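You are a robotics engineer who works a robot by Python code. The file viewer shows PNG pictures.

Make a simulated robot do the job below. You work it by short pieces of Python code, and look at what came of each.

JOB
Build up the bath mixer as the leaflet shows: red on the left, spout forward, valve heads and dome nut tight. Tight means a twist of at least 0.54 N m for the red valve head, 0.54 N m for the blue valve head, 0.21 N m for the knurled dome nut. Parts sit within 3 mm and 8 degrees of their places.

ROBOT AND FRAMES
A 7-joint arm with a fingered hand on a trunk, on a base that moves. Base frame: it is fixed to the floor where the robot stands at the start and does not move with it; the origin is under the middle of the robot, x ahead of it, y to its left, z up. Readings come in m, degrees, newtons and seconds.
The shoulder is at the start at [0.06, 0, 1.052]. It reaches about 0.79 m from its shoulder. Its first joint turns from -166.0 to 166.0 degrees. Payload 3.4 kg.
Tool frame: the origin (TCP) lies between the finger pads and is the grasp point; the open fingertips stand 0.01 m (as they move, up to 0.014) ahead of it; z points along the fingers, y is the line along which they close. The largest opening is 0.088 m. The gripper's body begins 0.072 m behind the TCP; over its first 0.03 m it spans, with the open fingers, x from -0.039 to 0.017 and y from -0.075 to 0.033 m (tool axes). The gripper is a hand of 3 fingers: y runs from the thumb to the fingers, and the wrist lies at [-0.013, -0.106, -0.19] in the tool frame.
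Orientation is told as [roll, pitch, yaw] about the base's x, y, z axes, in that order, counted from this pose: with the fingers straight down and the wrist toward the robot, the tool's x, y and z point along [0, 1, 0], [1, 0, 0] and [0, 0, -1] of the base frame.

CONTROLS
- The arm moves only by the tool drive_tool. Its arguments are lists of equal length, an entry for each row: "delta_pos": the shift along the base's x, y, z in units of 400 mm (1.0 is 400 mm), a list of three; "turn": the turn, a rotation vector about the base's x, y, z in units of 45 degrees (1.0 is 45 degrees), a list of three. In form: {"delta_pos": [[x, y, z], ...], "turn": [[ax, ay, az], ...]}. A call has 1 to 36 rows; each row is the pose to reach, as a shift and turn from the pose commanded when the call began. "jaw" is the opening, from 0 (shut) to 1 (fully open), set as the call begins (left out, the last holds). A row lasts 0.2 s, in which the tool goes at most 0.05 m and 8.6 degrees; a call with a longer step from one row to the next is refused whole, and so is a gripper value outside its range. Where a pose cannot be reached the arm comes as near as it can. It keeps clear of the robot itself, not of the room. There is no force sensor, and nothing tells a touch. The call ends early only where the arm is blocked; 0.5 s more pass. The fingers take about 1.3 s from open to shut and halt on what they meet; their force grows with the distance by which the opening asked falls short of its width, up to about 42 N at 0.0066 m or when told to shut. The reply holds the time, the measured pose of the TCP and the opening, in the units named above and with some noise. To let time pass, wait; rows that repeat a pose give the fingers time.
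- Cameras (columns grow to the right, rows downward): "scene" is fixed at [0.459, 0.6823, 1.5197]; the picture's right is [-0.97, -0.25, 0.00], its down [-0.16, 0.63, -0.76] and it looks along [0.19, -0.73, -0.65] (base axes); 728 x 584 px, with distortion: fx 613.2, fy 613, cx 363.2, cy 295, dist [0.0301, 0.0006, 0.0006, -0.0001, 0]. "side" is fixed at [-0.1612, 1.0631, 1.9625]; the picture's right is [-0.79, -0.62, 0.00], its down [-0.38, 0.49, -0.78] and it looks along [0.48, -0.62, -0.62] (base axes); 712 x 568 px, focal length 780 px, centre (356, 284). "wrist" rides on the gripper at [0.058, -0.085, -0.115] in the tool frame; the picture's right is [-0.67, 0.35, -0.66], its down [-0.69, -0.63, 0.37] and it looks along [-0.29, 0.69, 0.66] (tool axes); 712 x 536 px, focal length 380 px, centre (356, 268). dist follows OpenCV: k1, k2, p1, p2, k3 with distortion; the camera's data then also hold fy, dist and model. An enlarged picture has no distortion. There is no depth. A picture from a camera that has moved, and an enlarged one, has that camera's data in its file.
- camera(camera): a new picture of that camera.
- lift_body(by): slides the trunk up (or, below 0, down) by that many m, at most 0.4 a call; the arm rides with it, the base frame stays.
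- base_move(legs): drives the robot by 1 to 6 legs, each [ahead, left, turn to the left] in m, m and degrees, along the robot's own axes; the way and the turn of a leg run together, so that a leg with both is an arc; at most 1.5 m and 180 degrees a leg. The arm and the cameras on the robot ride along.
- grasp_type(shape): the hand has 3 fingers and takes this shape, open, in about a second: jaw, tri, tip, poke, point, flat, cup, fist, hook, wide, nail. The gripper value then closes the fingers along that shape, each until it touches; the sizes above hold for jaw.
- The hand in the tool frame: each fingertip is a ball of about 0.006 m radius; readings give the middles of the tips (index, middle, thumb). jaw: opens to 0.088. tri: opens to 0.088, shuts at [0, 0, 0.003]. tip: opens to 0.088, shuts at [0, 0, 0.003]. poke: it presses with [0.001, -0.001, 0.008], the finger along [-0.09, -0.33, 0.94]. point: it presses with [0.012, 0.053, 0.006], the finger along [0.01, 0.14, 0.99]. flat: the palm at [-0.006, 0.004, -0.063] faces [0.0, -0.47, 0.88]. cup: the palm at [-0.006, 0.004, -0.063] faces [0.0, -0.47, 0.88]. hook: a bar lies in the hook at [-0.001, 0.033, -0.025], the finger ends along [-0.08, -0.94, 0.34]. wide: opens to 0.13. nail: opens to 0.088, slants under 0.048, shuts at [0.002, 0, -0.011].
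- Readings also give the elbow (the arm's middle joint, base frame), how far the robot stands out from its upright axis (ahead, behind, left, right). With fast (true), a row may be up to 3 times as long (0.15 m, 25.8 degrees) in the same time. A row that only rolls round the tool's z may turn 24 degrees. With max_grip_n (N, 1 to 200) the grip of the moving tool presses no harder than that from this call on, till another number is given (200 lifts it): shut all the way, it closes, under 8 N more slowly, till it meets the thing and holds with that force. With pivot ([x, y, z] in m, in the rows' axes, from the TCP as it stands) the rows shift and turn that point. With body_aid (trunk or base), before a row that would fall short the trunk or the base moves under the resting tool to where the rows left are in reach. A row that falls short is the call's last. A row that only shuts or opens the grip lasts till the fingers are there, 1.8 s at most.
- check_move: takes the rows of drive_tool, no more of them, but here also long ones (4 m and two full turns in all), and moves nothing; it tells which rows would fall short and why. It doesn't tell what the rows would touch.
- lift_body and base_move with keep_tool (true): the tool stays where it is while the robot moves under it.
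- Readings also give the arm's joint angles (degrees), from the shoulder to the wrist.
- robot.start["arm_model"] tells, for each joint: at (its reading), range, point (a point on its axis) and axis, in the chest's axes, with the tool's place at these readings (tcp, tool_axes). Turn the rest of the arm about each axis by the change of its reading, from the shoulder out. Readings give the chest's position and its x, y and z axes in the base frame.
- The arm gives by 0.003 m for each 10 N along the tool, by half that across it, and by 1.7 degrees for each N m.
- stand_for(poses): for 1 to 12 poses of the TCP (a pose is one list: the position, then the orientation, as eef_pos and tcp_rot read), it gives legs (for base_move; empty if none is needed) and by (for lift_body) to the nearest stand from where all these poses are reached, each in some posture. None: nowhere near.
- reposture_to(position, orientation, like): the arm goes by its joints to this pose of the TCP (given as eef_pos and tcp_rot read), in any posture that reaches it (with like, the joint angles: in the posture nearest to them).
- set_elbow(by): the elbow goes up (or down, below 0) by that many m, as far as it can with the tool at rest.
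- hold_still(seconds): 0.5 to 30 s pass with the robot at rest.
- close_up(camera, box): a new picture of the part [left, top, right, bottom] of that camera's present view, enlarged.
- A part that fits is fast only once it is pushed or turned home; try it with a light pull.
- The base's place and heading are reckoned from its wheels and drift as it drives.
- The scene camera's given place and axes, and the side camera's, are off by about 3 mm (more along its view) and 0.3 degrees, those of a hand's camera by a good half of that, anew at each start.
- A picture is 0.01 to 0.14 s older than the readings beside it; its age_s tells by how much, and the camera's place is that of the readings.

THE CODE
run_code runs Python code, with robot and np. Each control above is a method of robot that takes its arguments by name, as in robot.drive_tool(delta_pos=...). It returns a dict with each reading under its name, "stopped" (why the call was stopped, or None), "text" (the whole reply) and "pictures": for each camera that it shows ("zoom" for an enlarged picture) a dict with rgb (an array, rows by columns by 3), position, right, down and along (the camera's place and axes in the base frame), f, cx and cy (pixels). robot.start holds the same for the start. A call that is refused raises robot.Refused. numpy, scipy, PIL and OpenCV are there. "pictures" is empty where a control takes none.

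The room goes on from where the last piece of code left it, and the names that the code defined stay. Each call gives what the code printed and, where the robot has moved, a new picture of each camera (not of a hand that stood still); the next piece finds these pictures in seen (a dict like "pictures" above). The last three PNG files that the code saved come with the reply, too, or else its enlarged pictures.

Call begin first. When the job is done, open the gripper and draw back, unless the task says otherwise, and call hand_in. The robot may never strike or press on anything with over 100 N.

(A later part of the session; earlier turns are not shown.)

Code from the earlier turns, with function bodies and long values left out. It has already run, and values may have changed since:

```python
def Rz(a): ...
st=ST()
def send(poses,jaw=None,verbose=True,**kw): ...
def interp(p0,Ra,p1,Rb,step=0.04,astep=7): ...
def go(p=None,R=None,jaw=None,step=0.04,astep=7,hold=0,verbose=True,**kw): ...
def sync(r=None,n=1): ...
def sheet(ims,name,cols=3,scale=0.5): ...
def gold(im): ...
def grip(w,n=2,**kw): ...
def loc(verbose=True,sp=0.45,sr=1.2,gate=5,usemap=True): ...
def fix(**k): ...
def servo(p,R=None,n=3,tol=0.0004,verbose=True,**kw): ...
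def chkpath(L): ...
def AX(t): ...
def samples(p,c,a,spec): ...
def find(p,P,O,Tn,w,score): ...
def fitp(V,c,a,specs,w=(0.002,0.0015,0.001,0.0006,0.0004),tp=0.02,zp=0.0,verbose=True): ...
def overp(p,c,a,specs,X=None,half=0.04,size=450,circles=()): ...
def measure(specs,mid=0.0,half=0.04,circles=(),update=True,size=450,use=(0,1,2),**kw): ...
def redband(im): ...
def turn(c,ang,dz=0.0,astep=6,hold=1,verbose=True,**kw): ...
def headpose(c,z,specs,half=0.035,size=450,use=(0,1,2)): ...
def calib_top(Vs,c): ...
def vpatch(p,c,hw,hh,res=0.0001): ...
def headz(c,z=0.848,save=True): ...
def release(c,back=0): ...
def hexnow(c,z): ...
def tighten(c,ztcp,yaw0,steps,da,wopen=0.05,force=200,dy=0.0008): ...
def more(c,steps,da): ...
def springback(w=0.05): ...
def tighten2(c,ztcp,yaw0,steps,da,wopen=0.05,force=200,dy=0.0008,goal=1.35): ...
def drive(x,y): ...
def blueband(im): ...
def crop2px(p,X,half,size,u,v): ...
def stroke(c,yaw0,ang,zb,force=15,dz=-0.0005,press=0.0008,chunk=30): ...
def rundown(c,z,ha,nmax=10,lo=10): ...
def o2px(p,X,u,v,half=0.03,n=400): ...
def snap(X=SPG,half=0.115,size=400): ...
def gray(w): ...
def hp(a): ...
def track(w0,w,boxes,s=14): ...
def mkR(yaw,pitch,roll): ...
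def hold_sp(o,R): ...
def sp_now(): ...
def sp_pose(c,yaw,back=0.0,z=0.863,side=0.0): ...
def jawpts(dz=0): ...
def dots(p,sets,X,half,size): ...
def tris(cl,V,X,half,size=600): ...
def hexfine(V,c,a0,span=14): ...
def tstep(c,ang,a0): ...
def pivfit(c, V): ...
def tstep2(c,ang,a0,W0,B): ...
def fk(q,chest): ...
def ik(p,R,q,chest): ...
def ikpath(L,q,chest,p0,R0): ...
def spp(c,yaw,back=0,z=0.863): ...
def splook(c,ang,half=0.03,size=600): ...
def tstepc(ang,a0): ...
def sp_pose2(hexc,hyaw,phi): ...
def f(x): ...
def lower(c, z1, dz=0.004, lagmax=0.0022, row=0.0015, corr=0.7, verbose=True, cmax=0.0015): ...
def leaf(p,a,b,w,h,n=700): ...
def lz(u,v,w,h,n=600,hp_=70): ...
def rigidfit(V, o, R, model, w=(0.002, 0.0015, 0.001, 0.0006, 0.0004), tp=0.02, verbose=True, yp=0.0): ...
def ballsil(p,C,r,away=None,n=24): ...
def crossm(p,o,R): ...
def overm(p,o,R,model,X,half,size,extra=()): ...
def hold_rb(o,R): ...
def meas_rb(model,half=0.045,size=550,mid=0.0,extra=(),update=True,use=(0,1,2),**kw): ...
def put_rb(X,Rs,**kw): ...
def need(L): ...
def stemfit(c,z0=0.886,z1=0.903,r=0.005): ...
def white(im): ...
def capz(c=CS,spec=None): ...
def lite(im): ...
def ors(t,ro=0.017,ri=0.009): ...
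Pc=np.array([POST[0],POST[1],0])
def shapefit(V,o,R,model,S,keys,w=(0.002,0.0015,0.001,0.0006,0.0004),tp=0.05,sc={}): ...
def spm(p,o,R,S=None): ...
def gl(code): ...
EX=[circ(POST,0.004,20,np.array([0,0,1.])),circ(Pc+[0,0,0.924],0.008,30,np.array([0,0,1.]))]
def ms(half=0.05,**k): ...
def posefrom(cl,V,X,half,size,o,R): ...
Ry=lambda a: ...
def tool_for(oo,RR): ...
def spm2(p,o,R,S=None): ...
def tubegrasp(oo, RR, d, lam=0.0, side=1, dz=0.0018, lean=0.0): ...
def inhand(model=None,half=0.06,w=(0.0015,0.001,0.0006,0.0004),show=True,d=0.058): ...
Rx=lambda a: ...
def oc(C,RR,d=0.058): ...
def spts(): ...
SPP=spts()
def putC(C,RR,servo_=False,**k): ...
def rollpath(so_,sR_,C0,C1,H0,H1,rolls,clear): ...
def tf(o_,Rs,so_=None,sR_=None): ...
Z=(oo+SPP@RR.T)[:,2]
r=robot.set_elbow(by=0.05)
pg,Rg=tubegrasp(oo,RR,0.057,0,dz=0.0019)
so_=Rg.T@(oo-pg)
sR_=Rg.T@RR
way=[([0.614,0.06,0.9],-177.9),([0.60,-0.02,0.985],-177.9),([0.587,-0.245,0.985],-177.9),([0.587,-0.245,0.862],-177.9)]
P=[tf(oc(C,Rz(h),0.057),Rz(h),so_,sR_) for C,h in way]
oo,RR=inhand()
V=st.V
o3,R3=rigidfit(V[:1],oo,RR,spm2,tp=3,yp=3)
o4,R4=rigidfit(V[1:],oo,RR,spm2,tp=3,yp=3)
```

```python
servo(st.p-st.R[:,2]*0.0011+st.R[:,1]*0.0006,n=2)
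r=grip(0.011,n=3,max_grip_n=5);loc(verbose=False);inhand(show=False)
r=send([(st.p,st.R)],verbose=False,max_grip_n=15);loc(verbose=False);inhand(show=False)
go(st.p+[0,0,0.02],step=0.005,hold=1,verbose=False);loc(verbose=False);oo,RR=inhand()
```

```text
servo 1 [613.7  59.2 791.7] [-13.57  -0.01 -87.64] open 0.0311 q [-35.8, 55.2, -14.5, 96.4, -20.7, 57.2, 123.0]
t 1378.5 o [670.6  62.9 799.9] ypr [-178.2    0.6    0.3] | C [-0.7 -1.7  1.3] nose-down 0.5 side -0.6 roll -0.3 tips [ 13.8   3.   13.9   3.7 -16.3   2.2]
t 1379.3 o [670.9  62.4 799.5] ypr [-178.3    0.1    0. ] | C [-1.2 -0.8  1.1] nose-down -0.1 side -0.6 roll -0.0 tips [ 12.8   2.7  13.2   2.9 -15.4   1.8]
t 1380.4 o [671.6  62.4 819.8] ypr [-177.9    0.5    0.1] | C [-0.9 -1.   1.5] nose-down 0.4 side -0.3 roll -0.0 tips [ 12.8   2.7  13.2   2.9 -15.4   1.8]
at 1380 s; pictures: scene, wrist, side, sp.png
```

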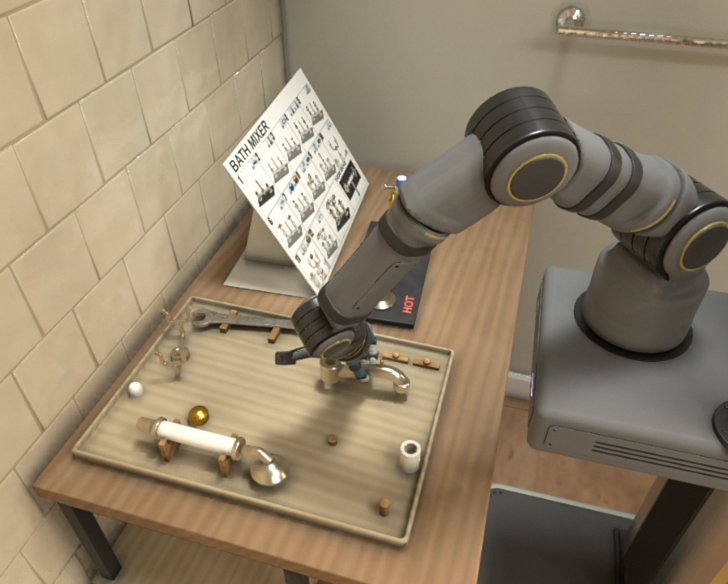

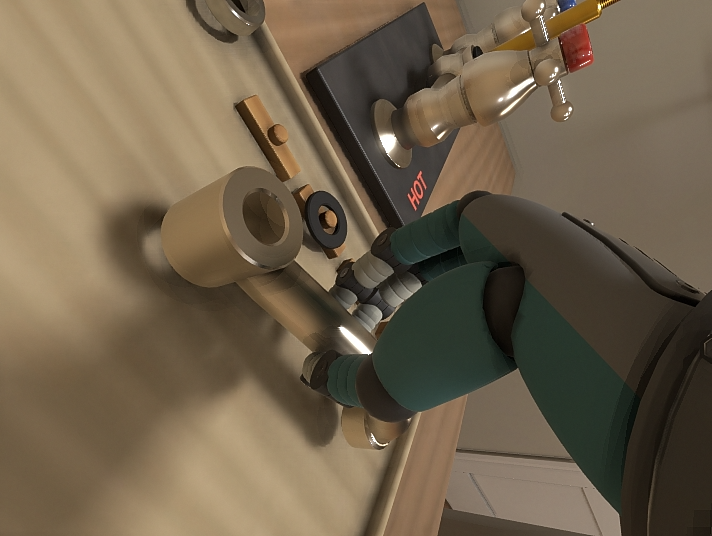

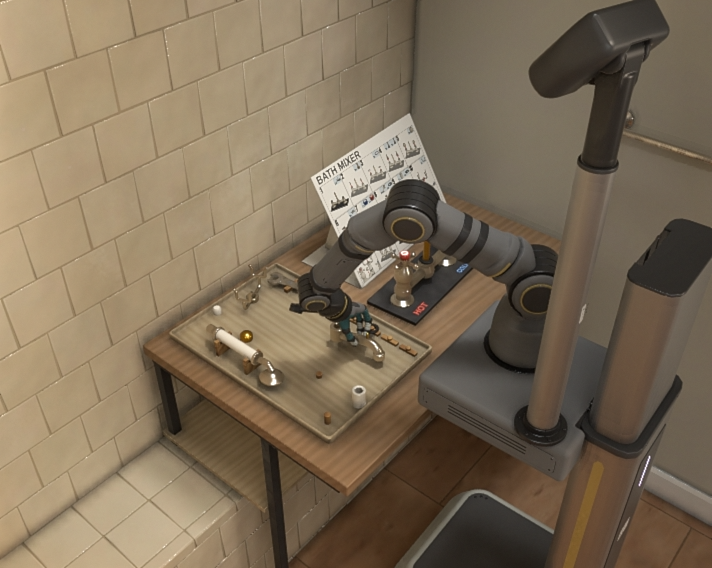

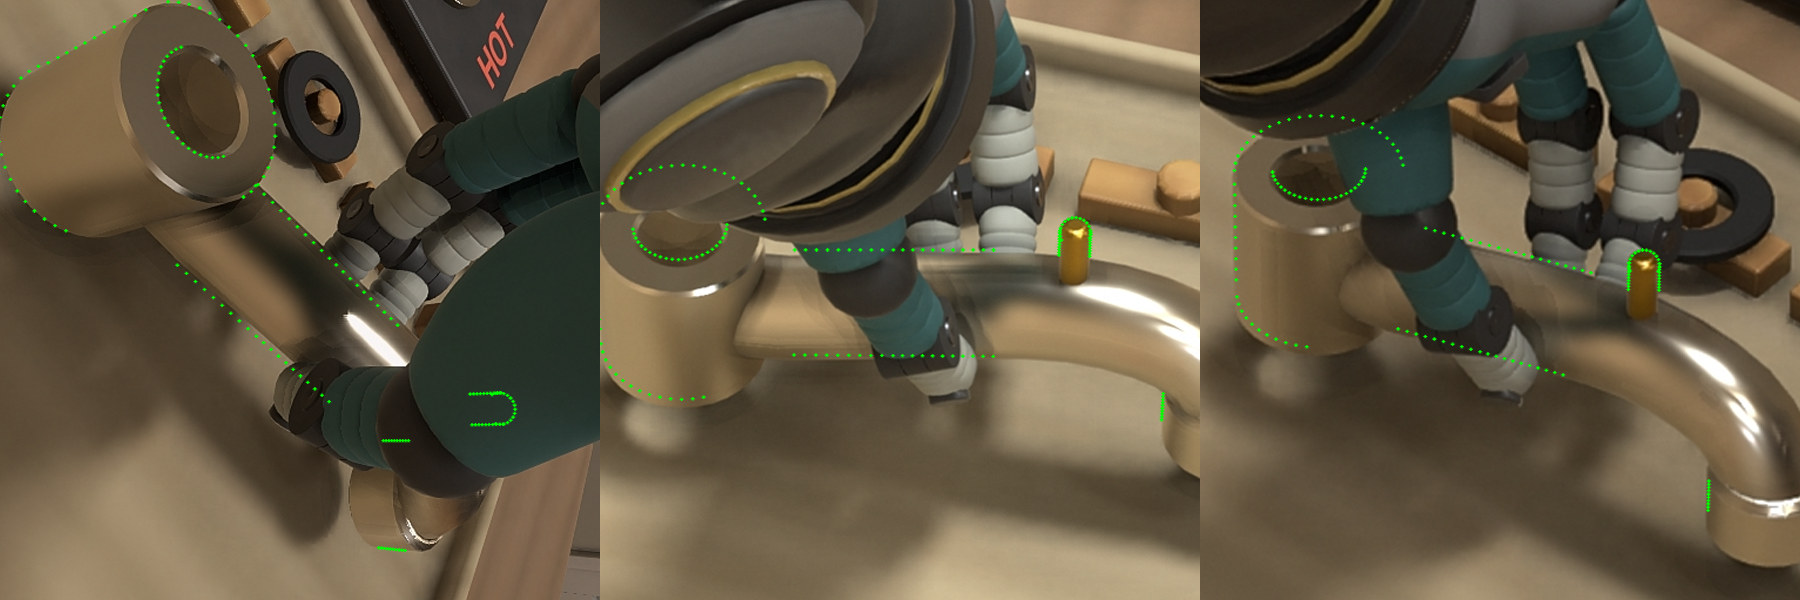

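```python
RS=Rz(182.1)
P=[tf([0.668,0.05,0.92],RS),tf([0.655,-0.03,0.99],RS),tf(Pc+[0,0,0.992],RS),tf(Pc+[0,0,0.981],RS)]
need(P)
rows=[];p_,R_=st.p,st.R
for (p1,R1),s in zip(P,(0.02,0.025,0.03,0.008)): rows+=interp(p_,R_,p1,R1,s,5);p_,R_=p1,R1
send(rows+[rows[-1]]);fix()
def ms(half=0.05,w=(0.0015,0.001,0.0006,0.0004)):
    oo,RR=inhand(show=False,w=w);X=oo+RR@[0.012,0,-0.025]
    sheet([overm(p,oo,RR,spm2,X,half,600,EX) for p in st.V],'sp',3,1)
    print('  bottom',np.round((oo-RR[:,2]*0.034-Pc)*1e3,1),'top',np.round((oo-Pc)*1e3,1));return oo,RR
oo,RR=ms(w=(0.002,0.0015,0.001,0.0006,0.0004))
```

```text
t=1384.9 pos=[ 0.5879 -0.2452  0.9769] rot=[-14.2   0.  -87.6] open=0.0163 stop=None q=[-9.1, 24.2, -35.0, 110.2, -34.2, 49.4, 82.4]
loc n 20 corr [-0.4  0.5 -0.6] p [ 586.1 -245.4  976.7] rpy [-14.28   0.1  -87.52] err [-1.3  0.5  3.3]
t 1384.9 o [ 643.3 -243.3  983.2] ypr [-178.1   -1.4   -0.8] | C [-0.7 -0.3  1.3] nose-down -0.7 side -0.4 roll 0.8 tips [ 12.8   2.7  13.2   2.9 -14.4   2. ]
  bottom [ -1.6  -0.  949.2] top [ -0.8  -0.5 983.2]
at 1385 s; pictures: scene, wrist, side, sp.png
```

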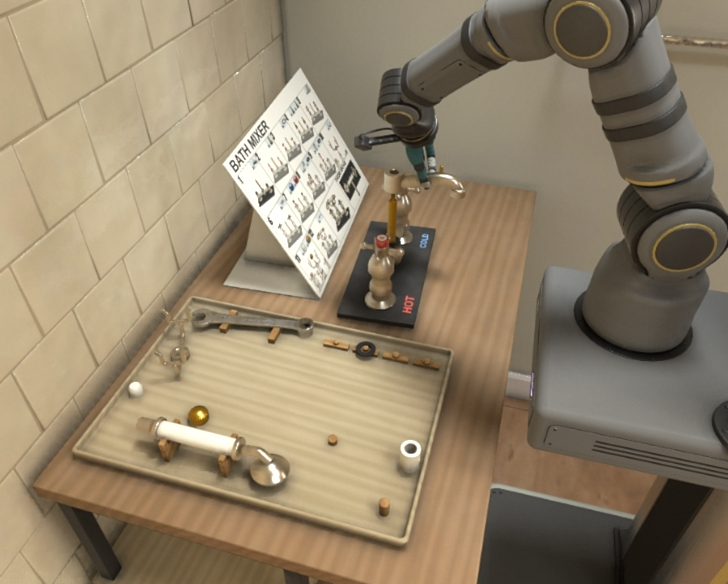

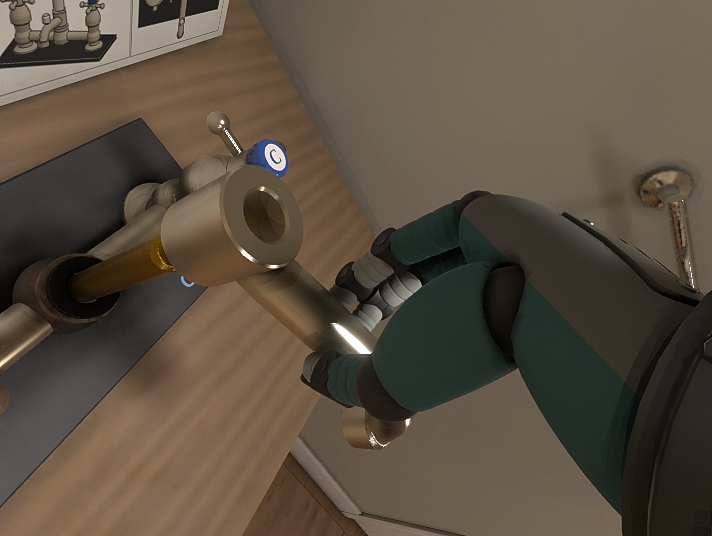

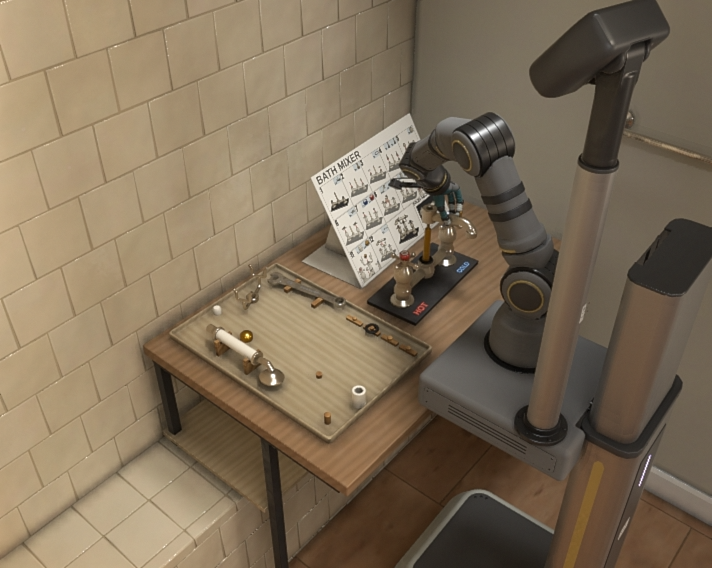

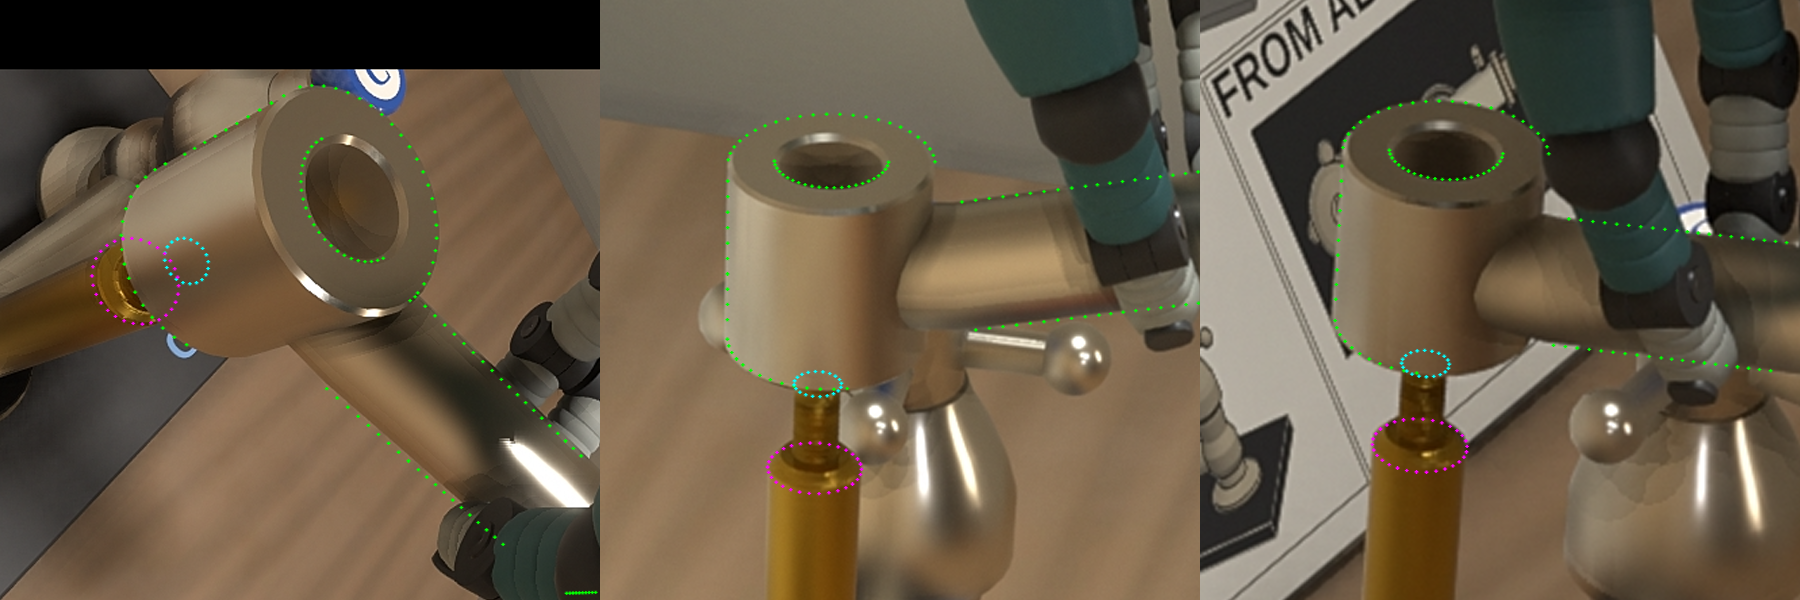

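```python
Pc2=Pc+[0.0002,0,0]
put_rb(Pc2+[0,0,0.978],RS,step=0.005,n=1)
put_rb(Pc2+[0,0,0.963],RS,step=0.005,n=2)
oo,RR=ms()
```

```text
servo 0 [ 588. -245.  968.] [-12.89  -0.71 -86.99] open 0.0163 q [-10.0, 24.6, -35.5, 111.8, -35.6, 46.7, 85.1]
servo 1 [ 587.3 -245.3  954.9] [-12.81  -0.84 -87.42] open 0.0163 q [-9.9, 26.5, -35.4, 112.3, -35.5, 44.9, 86.7]
t 1387.2 o [ 644.2 -242.5  963.9] ypr [-177.7    0.3    0.1] | C [-0.9 -0.6  0.4] nose-down -0.6 side -0.1 roll 0.8 tips [ 12.8   2.7  13.2   2.9 -14.4   2. ]
  bottom [  0.3   0.3 929.9] top [  0.1   0.4 963.9]
at 1387 s; pictures: scene, wrist, side, sp.png
```

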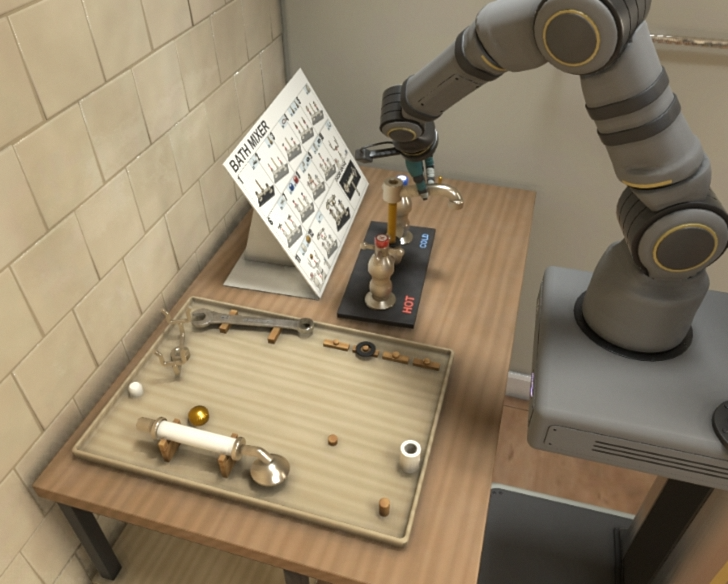

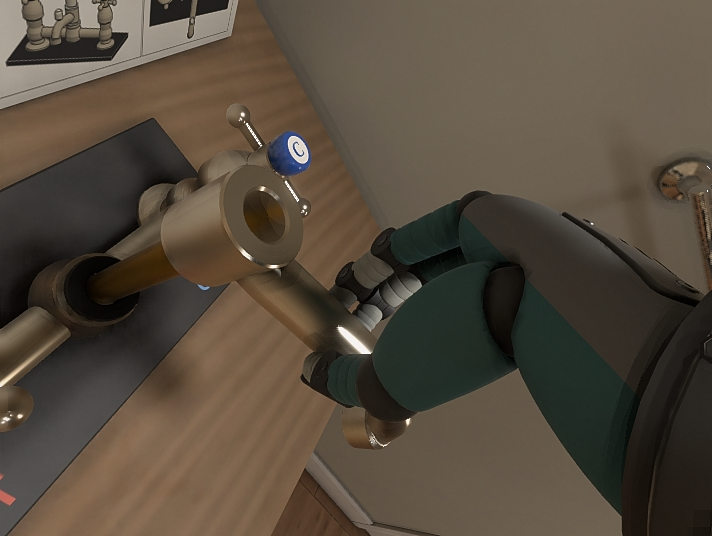

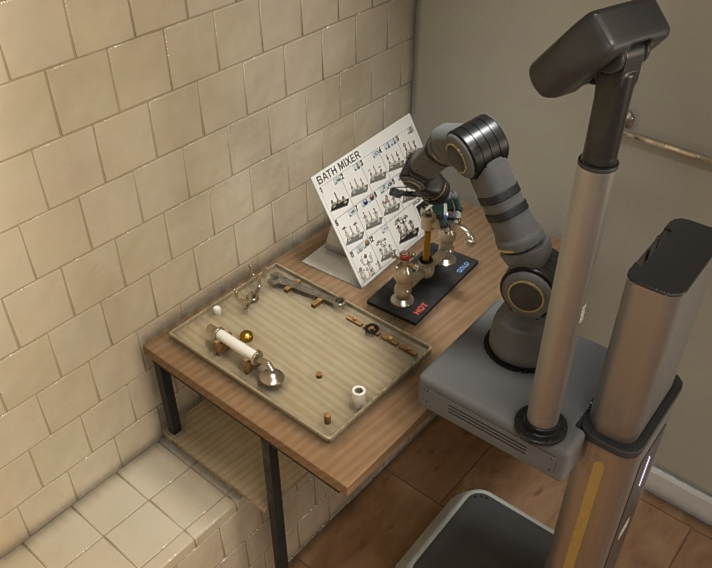

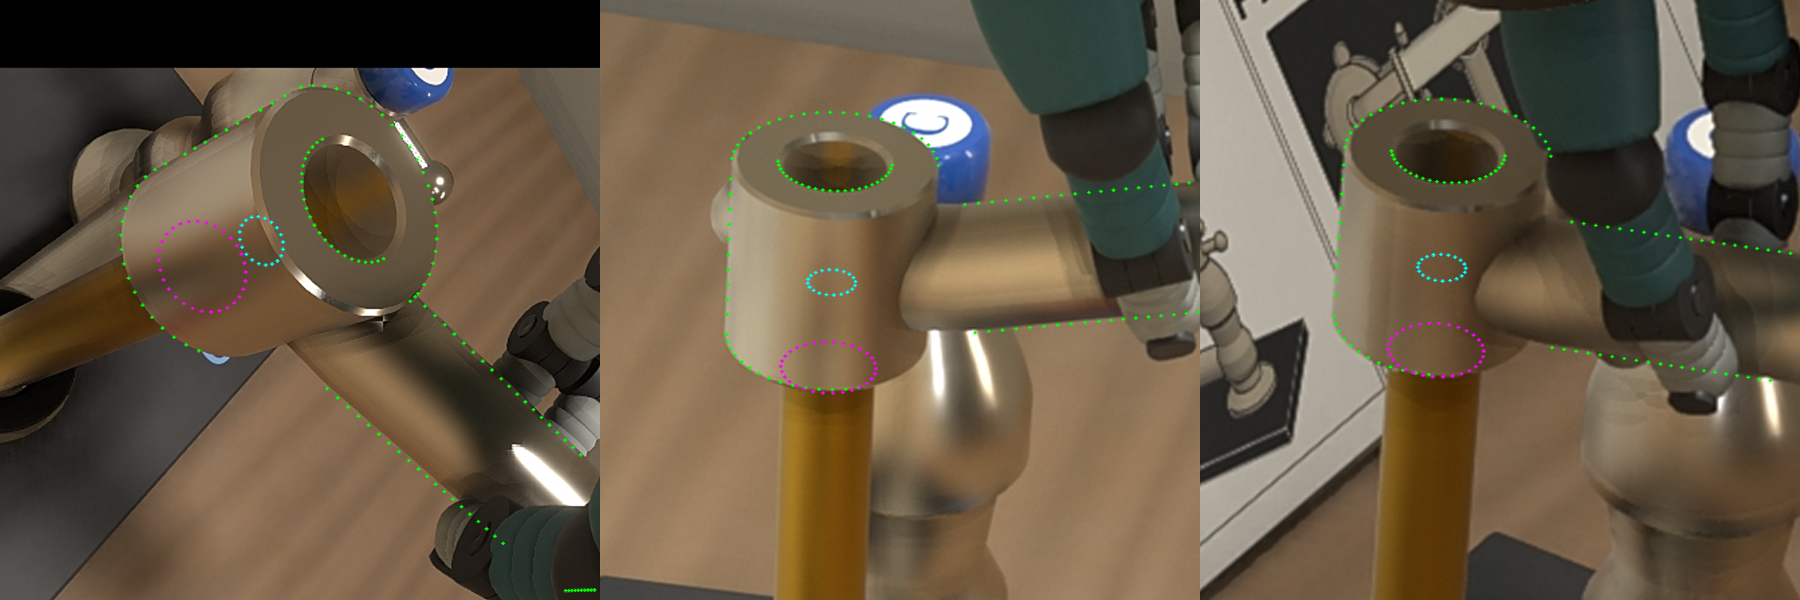

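```python
ok=lower(Pc2,0.955,dz=0.0045,cmax=0.0008,row=0.0023,corr=0.5)
oo,RR=ms()
print(ok)
if ok and abs(oo[2]-0.955)<0.002:
    ok=lower(Pc2,0.935,dz=0.007,cmax=0.0008,row=0.003,corr=0.5)
    oo,RR=ms()
```

```text
z cmd 959.4 err [-0.8  1.   0.5] 0.0163
z cmd 955.0 err [ 0.2 -0.7  0.7] 0.0155
t 1388.6 o [ 643.  -242.5  959.2] ypr [-176.6    3.3   -0.7] | C [-1.9 -0.6  0.3] nose-down 2.5 side 1.2 roll 1.6 tips [ 12.8   2.7  13.2   4.  -14.6   2. ]
  bottom [  0.8   0.9 925.2] top [ -1.1   0.3 959.2]
True
at 1389 s; pictures: scene, wrist, side, sp.png
```

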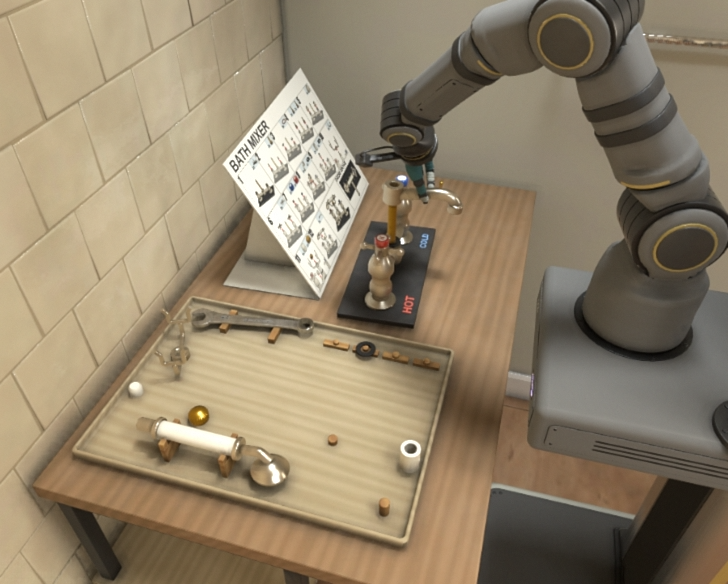

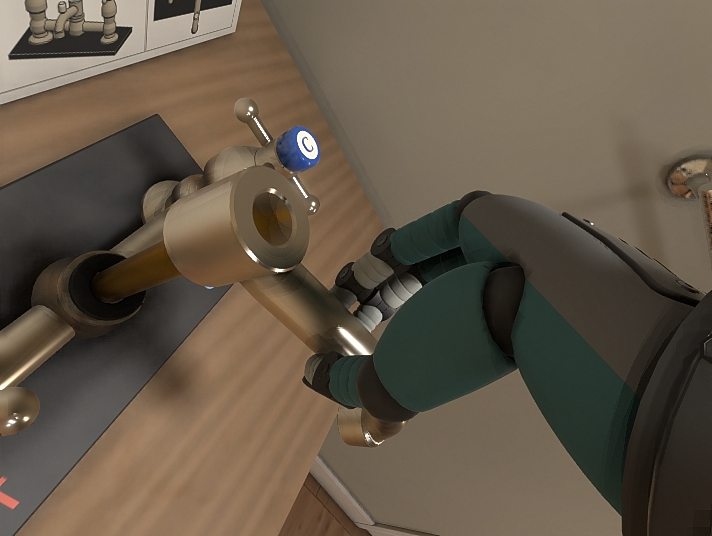

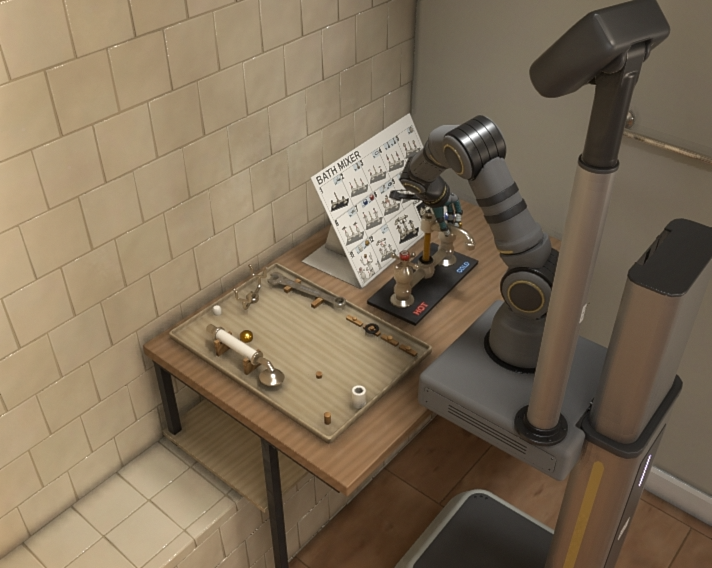

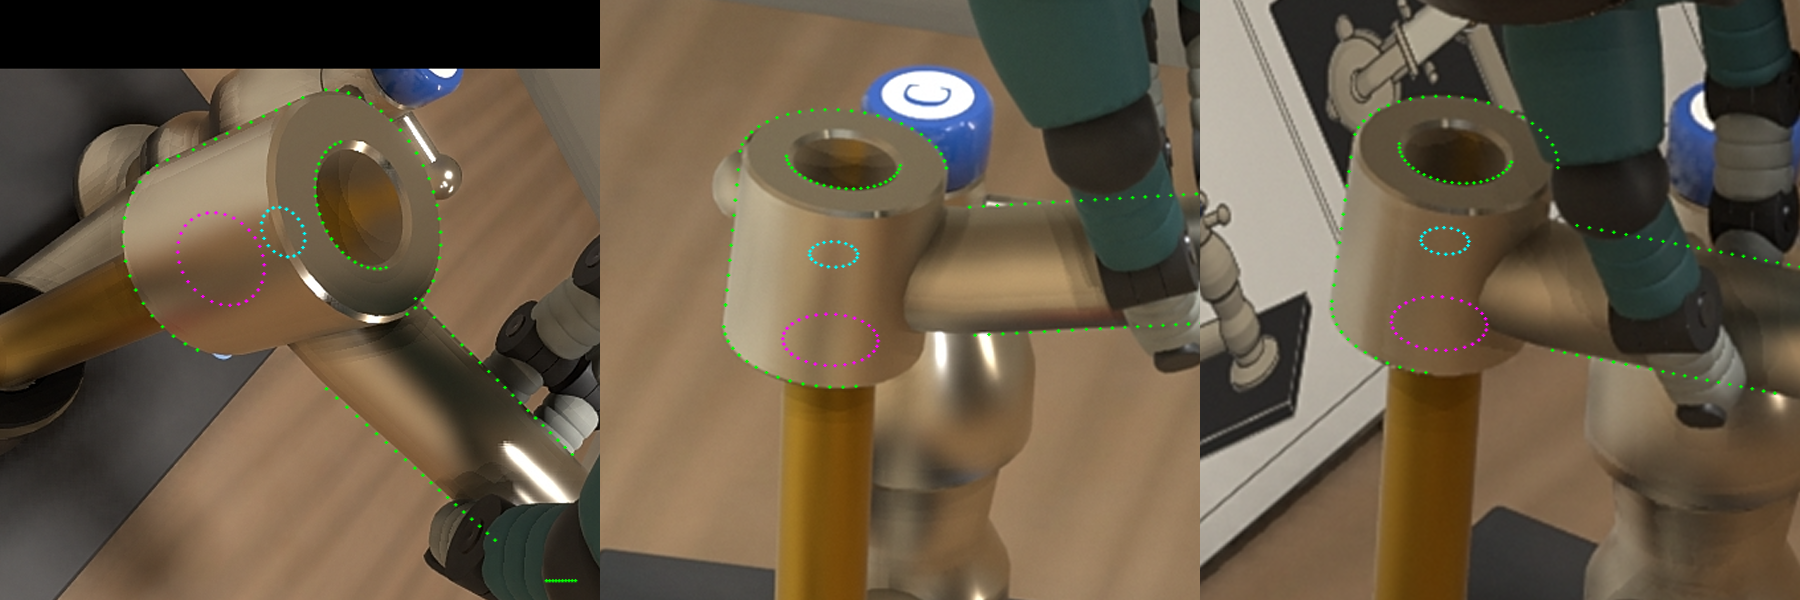

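```python
def postxy(V,z0=0.875,z1=0.905,r=0.008):
    b,a=fitp(V,Pc+[0,0,0.925],np.array([0,0,1.]),[('cyl',z0-0.925,z1-0.925,r,gold)],tp=5,zp=5,w=(0.001,0.0006,0.0004),verbose=True);return b
for r_ in (0.0077,0.008): bp=postxy(st.V,r=r_)
bp=postxy(st.V[1:])
o4,R4=rigidfit(st.V[1:],oo,RR,spm2);print((o4-R4[:,2]*0.034-bp)*1e3)
print((oo-RR[:,2]*0.034-postxy(st.V))*1e3)
X=Pc+[0,0,0.925]
sheet([dots(p,[np.concatenate([s[0][s[3]] for s in spm2(p,oo,RR)]),samples(p,bp,np.array([0,0,1.]),('cyl',-0.05,-0.005,0.008,None))[0]],X,0.025,600) for p in st.V],'sp',3,1)
```

```text
fitp [ 644.11 -243.09  925.      0.      0.  ] n 61 med 0.108
fitp [ 644.26 -243.14  925.     -0.      0.  ] n 60 med 0.075
fitp [ 644.41 -242.87  925.      0.      0.  ] n 43 med 0.156
rigid [ 642.49 -241.51  959.69] ypr [-176.38    3.86   -0.44] n 332 med 0.107
[0.3472 1.7593 0.7693]
fitp [ 644.26 -243.14  925.     -0.      0.  ] n 60 med 0.075
[0.6722 1.1544 0.2143]
at 1389 s; pictures: sp.png
```

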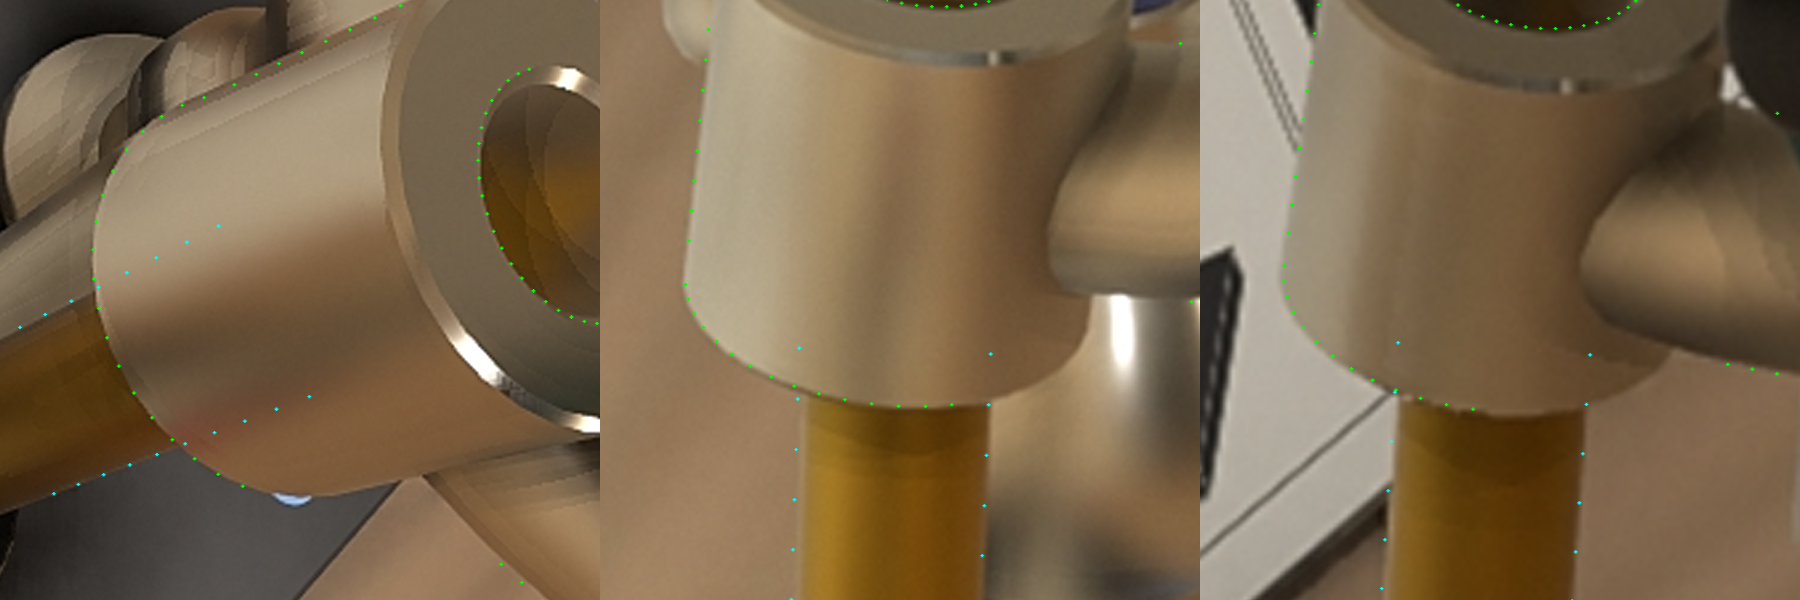

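```python
Pc2=np.array([0.6442,-0.2431,0])
fix()
put_rb(Pc2+[0,0,0.9605],RS,step=0.002,n=2,astep=1.2)
def rel():
    oo,RR=ms();bp=postxy(st.V);e=oo-RR[:,2]*0.034-bp;print('  rel',np.round(e*1e3,2));return oo,RR,e
oo,RR,e=rel()
if np.hypot(*e[:2])>0.0003:
    go(st.p-np.r_[e[:2],0],hold=1,verbose=False);loc(verbose=False);oo,RR,e=rel()
```

```text
loc n 14 corr [ 0.3  0.3 -0.1] p [ 587.7 -246.3  946.7] rpy [-12.77  -0.79 -87.5 ] err [-0.1 -0.1  0.7]
servo 1 [ 588.5 -246.1  951.5] [-16.58  -1.75 -88.97] open 0.0149 q [-9.5, 30.2, -34.6, 108.7, -34.1, 49.3, 85.9]
t 1390.1 o [ 644.2 -243.1  958. ] ypr [-177.5   -1.5    0. ] | C [-2.1 -0.4  1.5] nose-down 1.4 side 1.9 roll 1.7 tips [ 12.8   2.7  14.5   4.1 -14.6   2. ]
  bottom [ -0.8  -0.3 924. ] top [  0.1  -0.3 958. ]
fitp [ 644.39 -243.5   925.     -0.     -0.  ] n 62 med 0.106
  rel [-1.07  0.31 -1.02]
t 1390.7 o [ 645.3 -243.8  958.1] ypr [-178.    -1.7    0.2] | C [-1.4 -0.3  1.6] nose-down 1.3 side 1.4 roll 1.7 tips [ 12.8   2.7  13.3   4.  -14.6   2. ]
  bottom [  0.2  -1.1 924.1] top [  1.2  -0.9 958.1]
fitp [ 643.54 -243.1   925.     -0.      0.  ] n 62 med 0.072
  rel [ 0.73 -0.8  -0.9 ]
at 1391 s; pictures: scene, wrist, side, sp.png
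```

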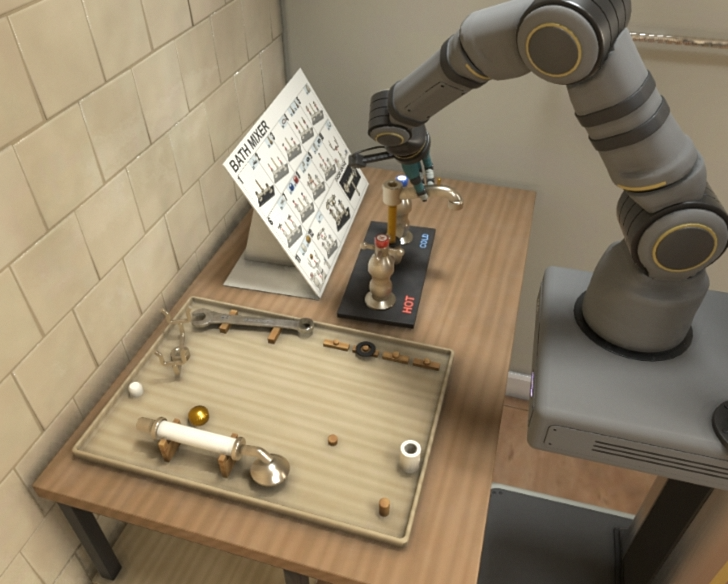

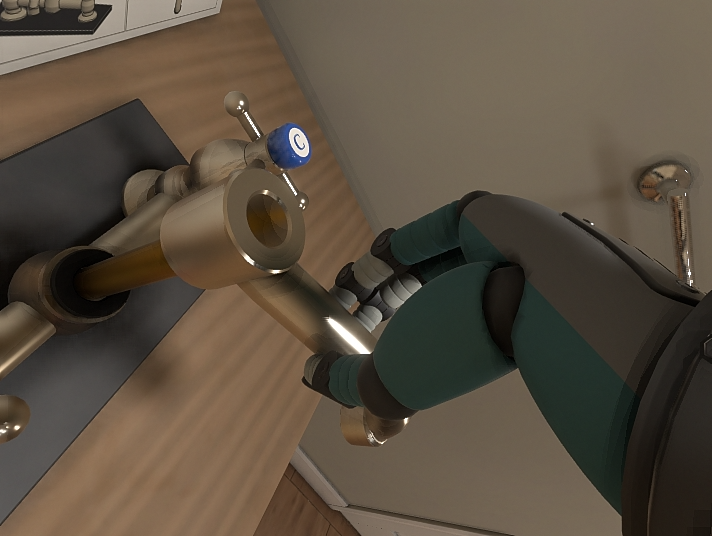

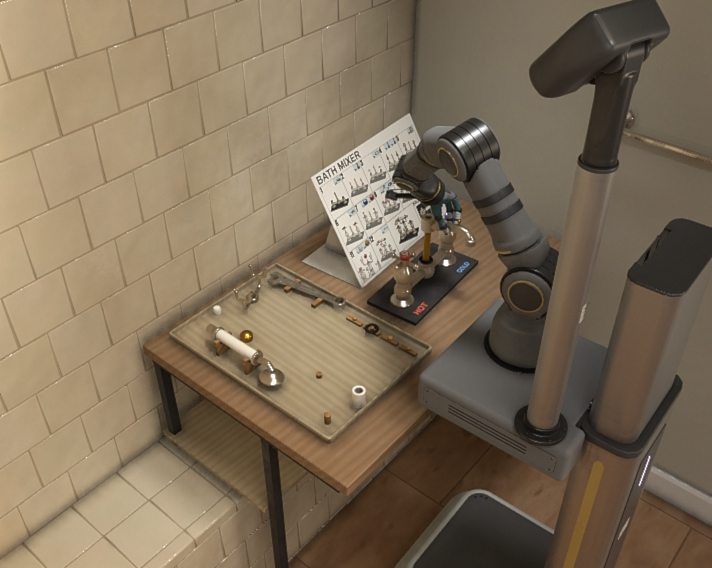

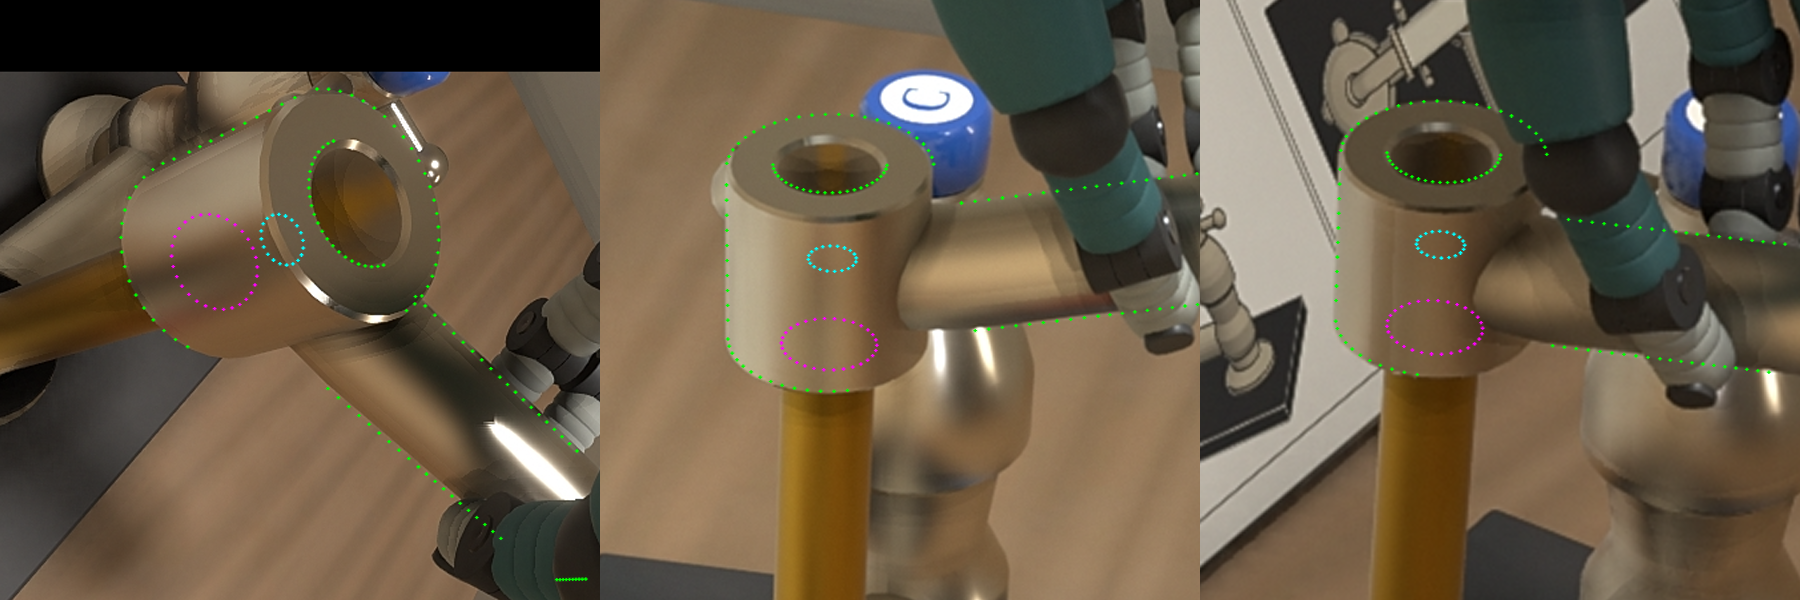

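```python
def spiral(dz,n=8,r=0.0005,turns=1.5,shift=(0,0),R1=None):
    p0=st.p.copy();rows=[];Ra=st.R
    for k in range(1,n+1):
        u=k/n;a_=2*np.pi*turns*u;rr=r*(k<n)
        rows.append((p0+[shift[0]*min(1,2*u)+rr*np.cos(a_),shift[1]*min(1,2*u)+rr*np.sin(a_),-dz*u],Ra))
    r_=send(rows+[rows[-1]],verbose=False);loc(verbose=False);print('lag',np.round((st.mp-st.p)*1e3,1));return r_
spiral(0.004,shift=(-0.0004,0.0004))
oo,RR,e=rel()
```

```text
lag [-1.2 -1.1  1.3]
t 1392.7 o [ 644.1 -242.7  958.9] ypr [-177.1    2.3    1.1] | C [-1.  -1.4  1.4] nose-down 5.2 side 2.1 roll 0.9 tips [ 12.8   2.7  12.7   3.5 -14.1   2.5]
  bottom [  1.4  -0.4 924.9] top [  0.    0.2 958.9]
fitp [ 644.41 -242.91  925.      0.      0.  ] n 62 med 0.162
  rel [ 1.12 -0.34 -0.1 ]
at 1393 s; pictures: scene, wrist, side, sp.png
```

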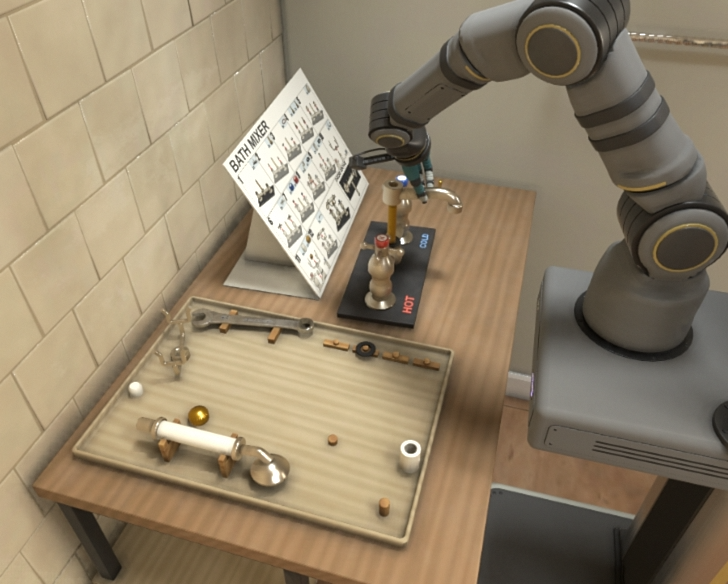

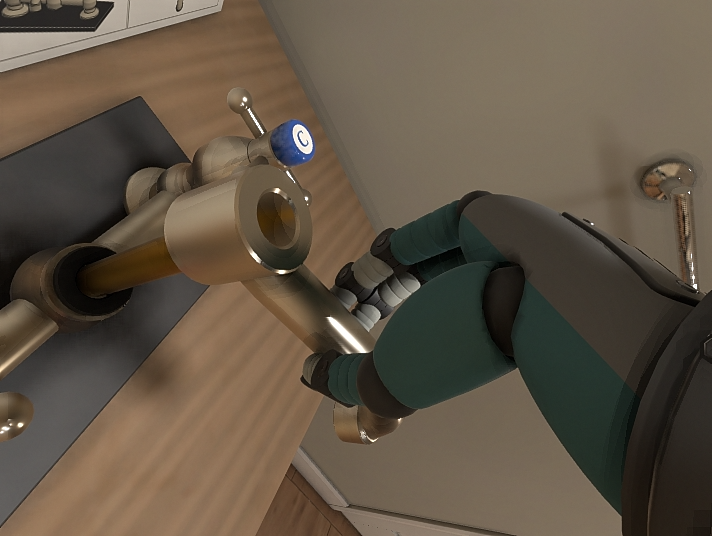

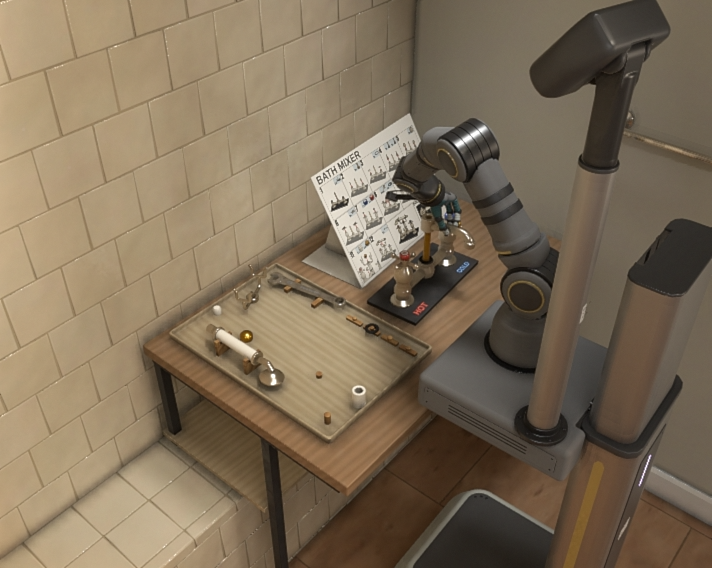

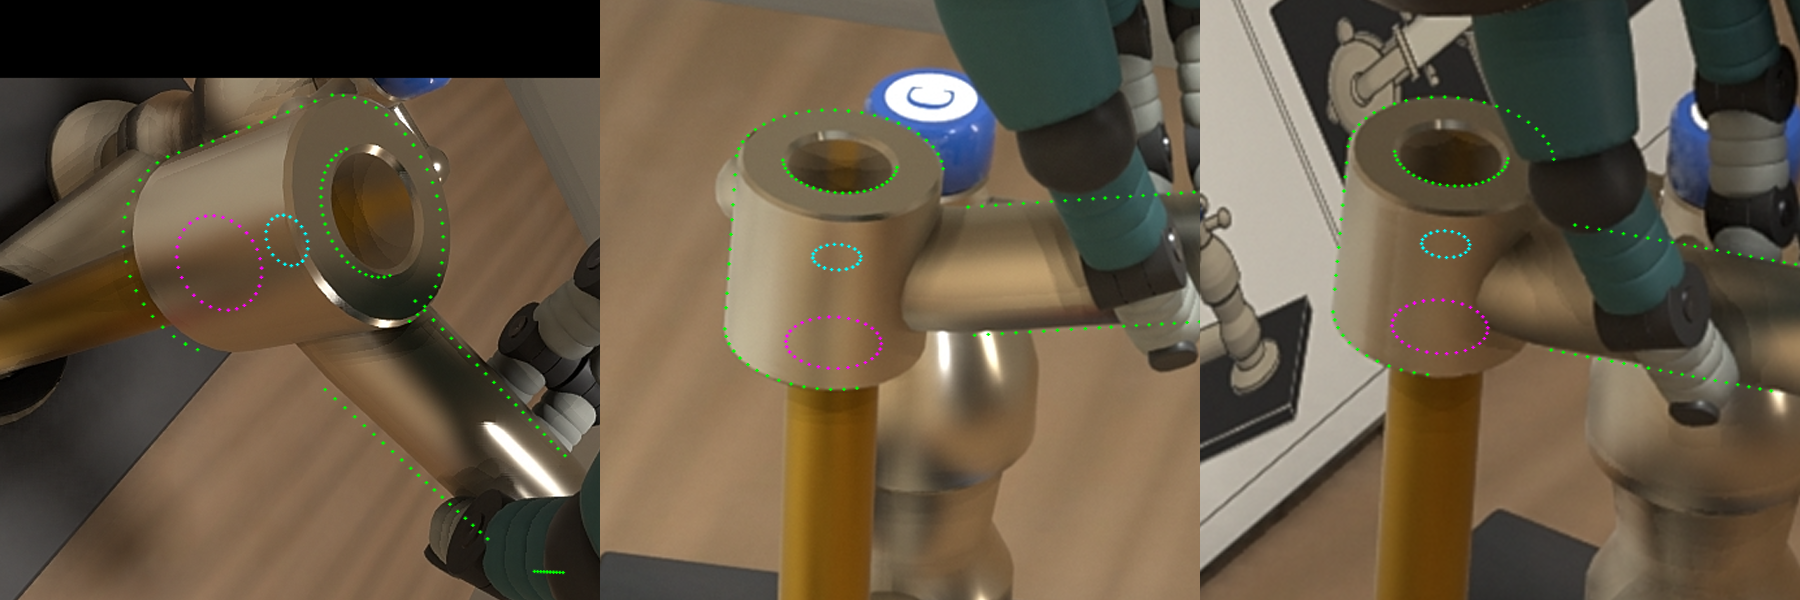

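```python
go(st.p+[-0.0018,0.0003,0],step=0.0005,hold=1,verbose=False);loc()
oo,RR=ms(w=(0.002,0.0015,0.001,0.0006,0.0004));bp=postxy(st.V);print((oo-RR[:,2]*0.034-bp)*1e3)
o4,R4=rigidfit(st.V[1:],oo,RR,spm2);print((o4-R4[:,2]*0.034-postxy(st.V[1:]))*1e3)
```

```text
loc n 3 corr [0. 0. 0.] p [ 586.9 -245.3  947.4] rpy [-16.49  -1.88 -89.05] err [-0.5  0.4 -0. ]
t 1393.8 o [ 643.4 -242.5  958.7] ypr [-178.2    2.4    0.8] | C [-1.  -0.8  0.3] nose-down 5.3 side 1.0 roll 1.2 tips [ 12.8   2.7  12.7   3.5 -13.9   1.8]
  bottom [  0.7  -0.1 924.7] top [ -0.7   0.3 958.7]
fitp [ 643.62 -243.28  925.     -0.      0.  ] n 60 med 0.076
[ 1.1636  0.3009 -0.2616]
rigid [ 643.39 -242.33  958.76] ypr [-177.91    2.52    0.8 ] n 325 med 0.138
fitp [ 644.4  -242.78  925.      0.      0.  ] n 43 med 0.126
[ 0.5046  0.0311 -0.208 ]
at 1394 s; pictures: scene, wrist, side, sp.png
```

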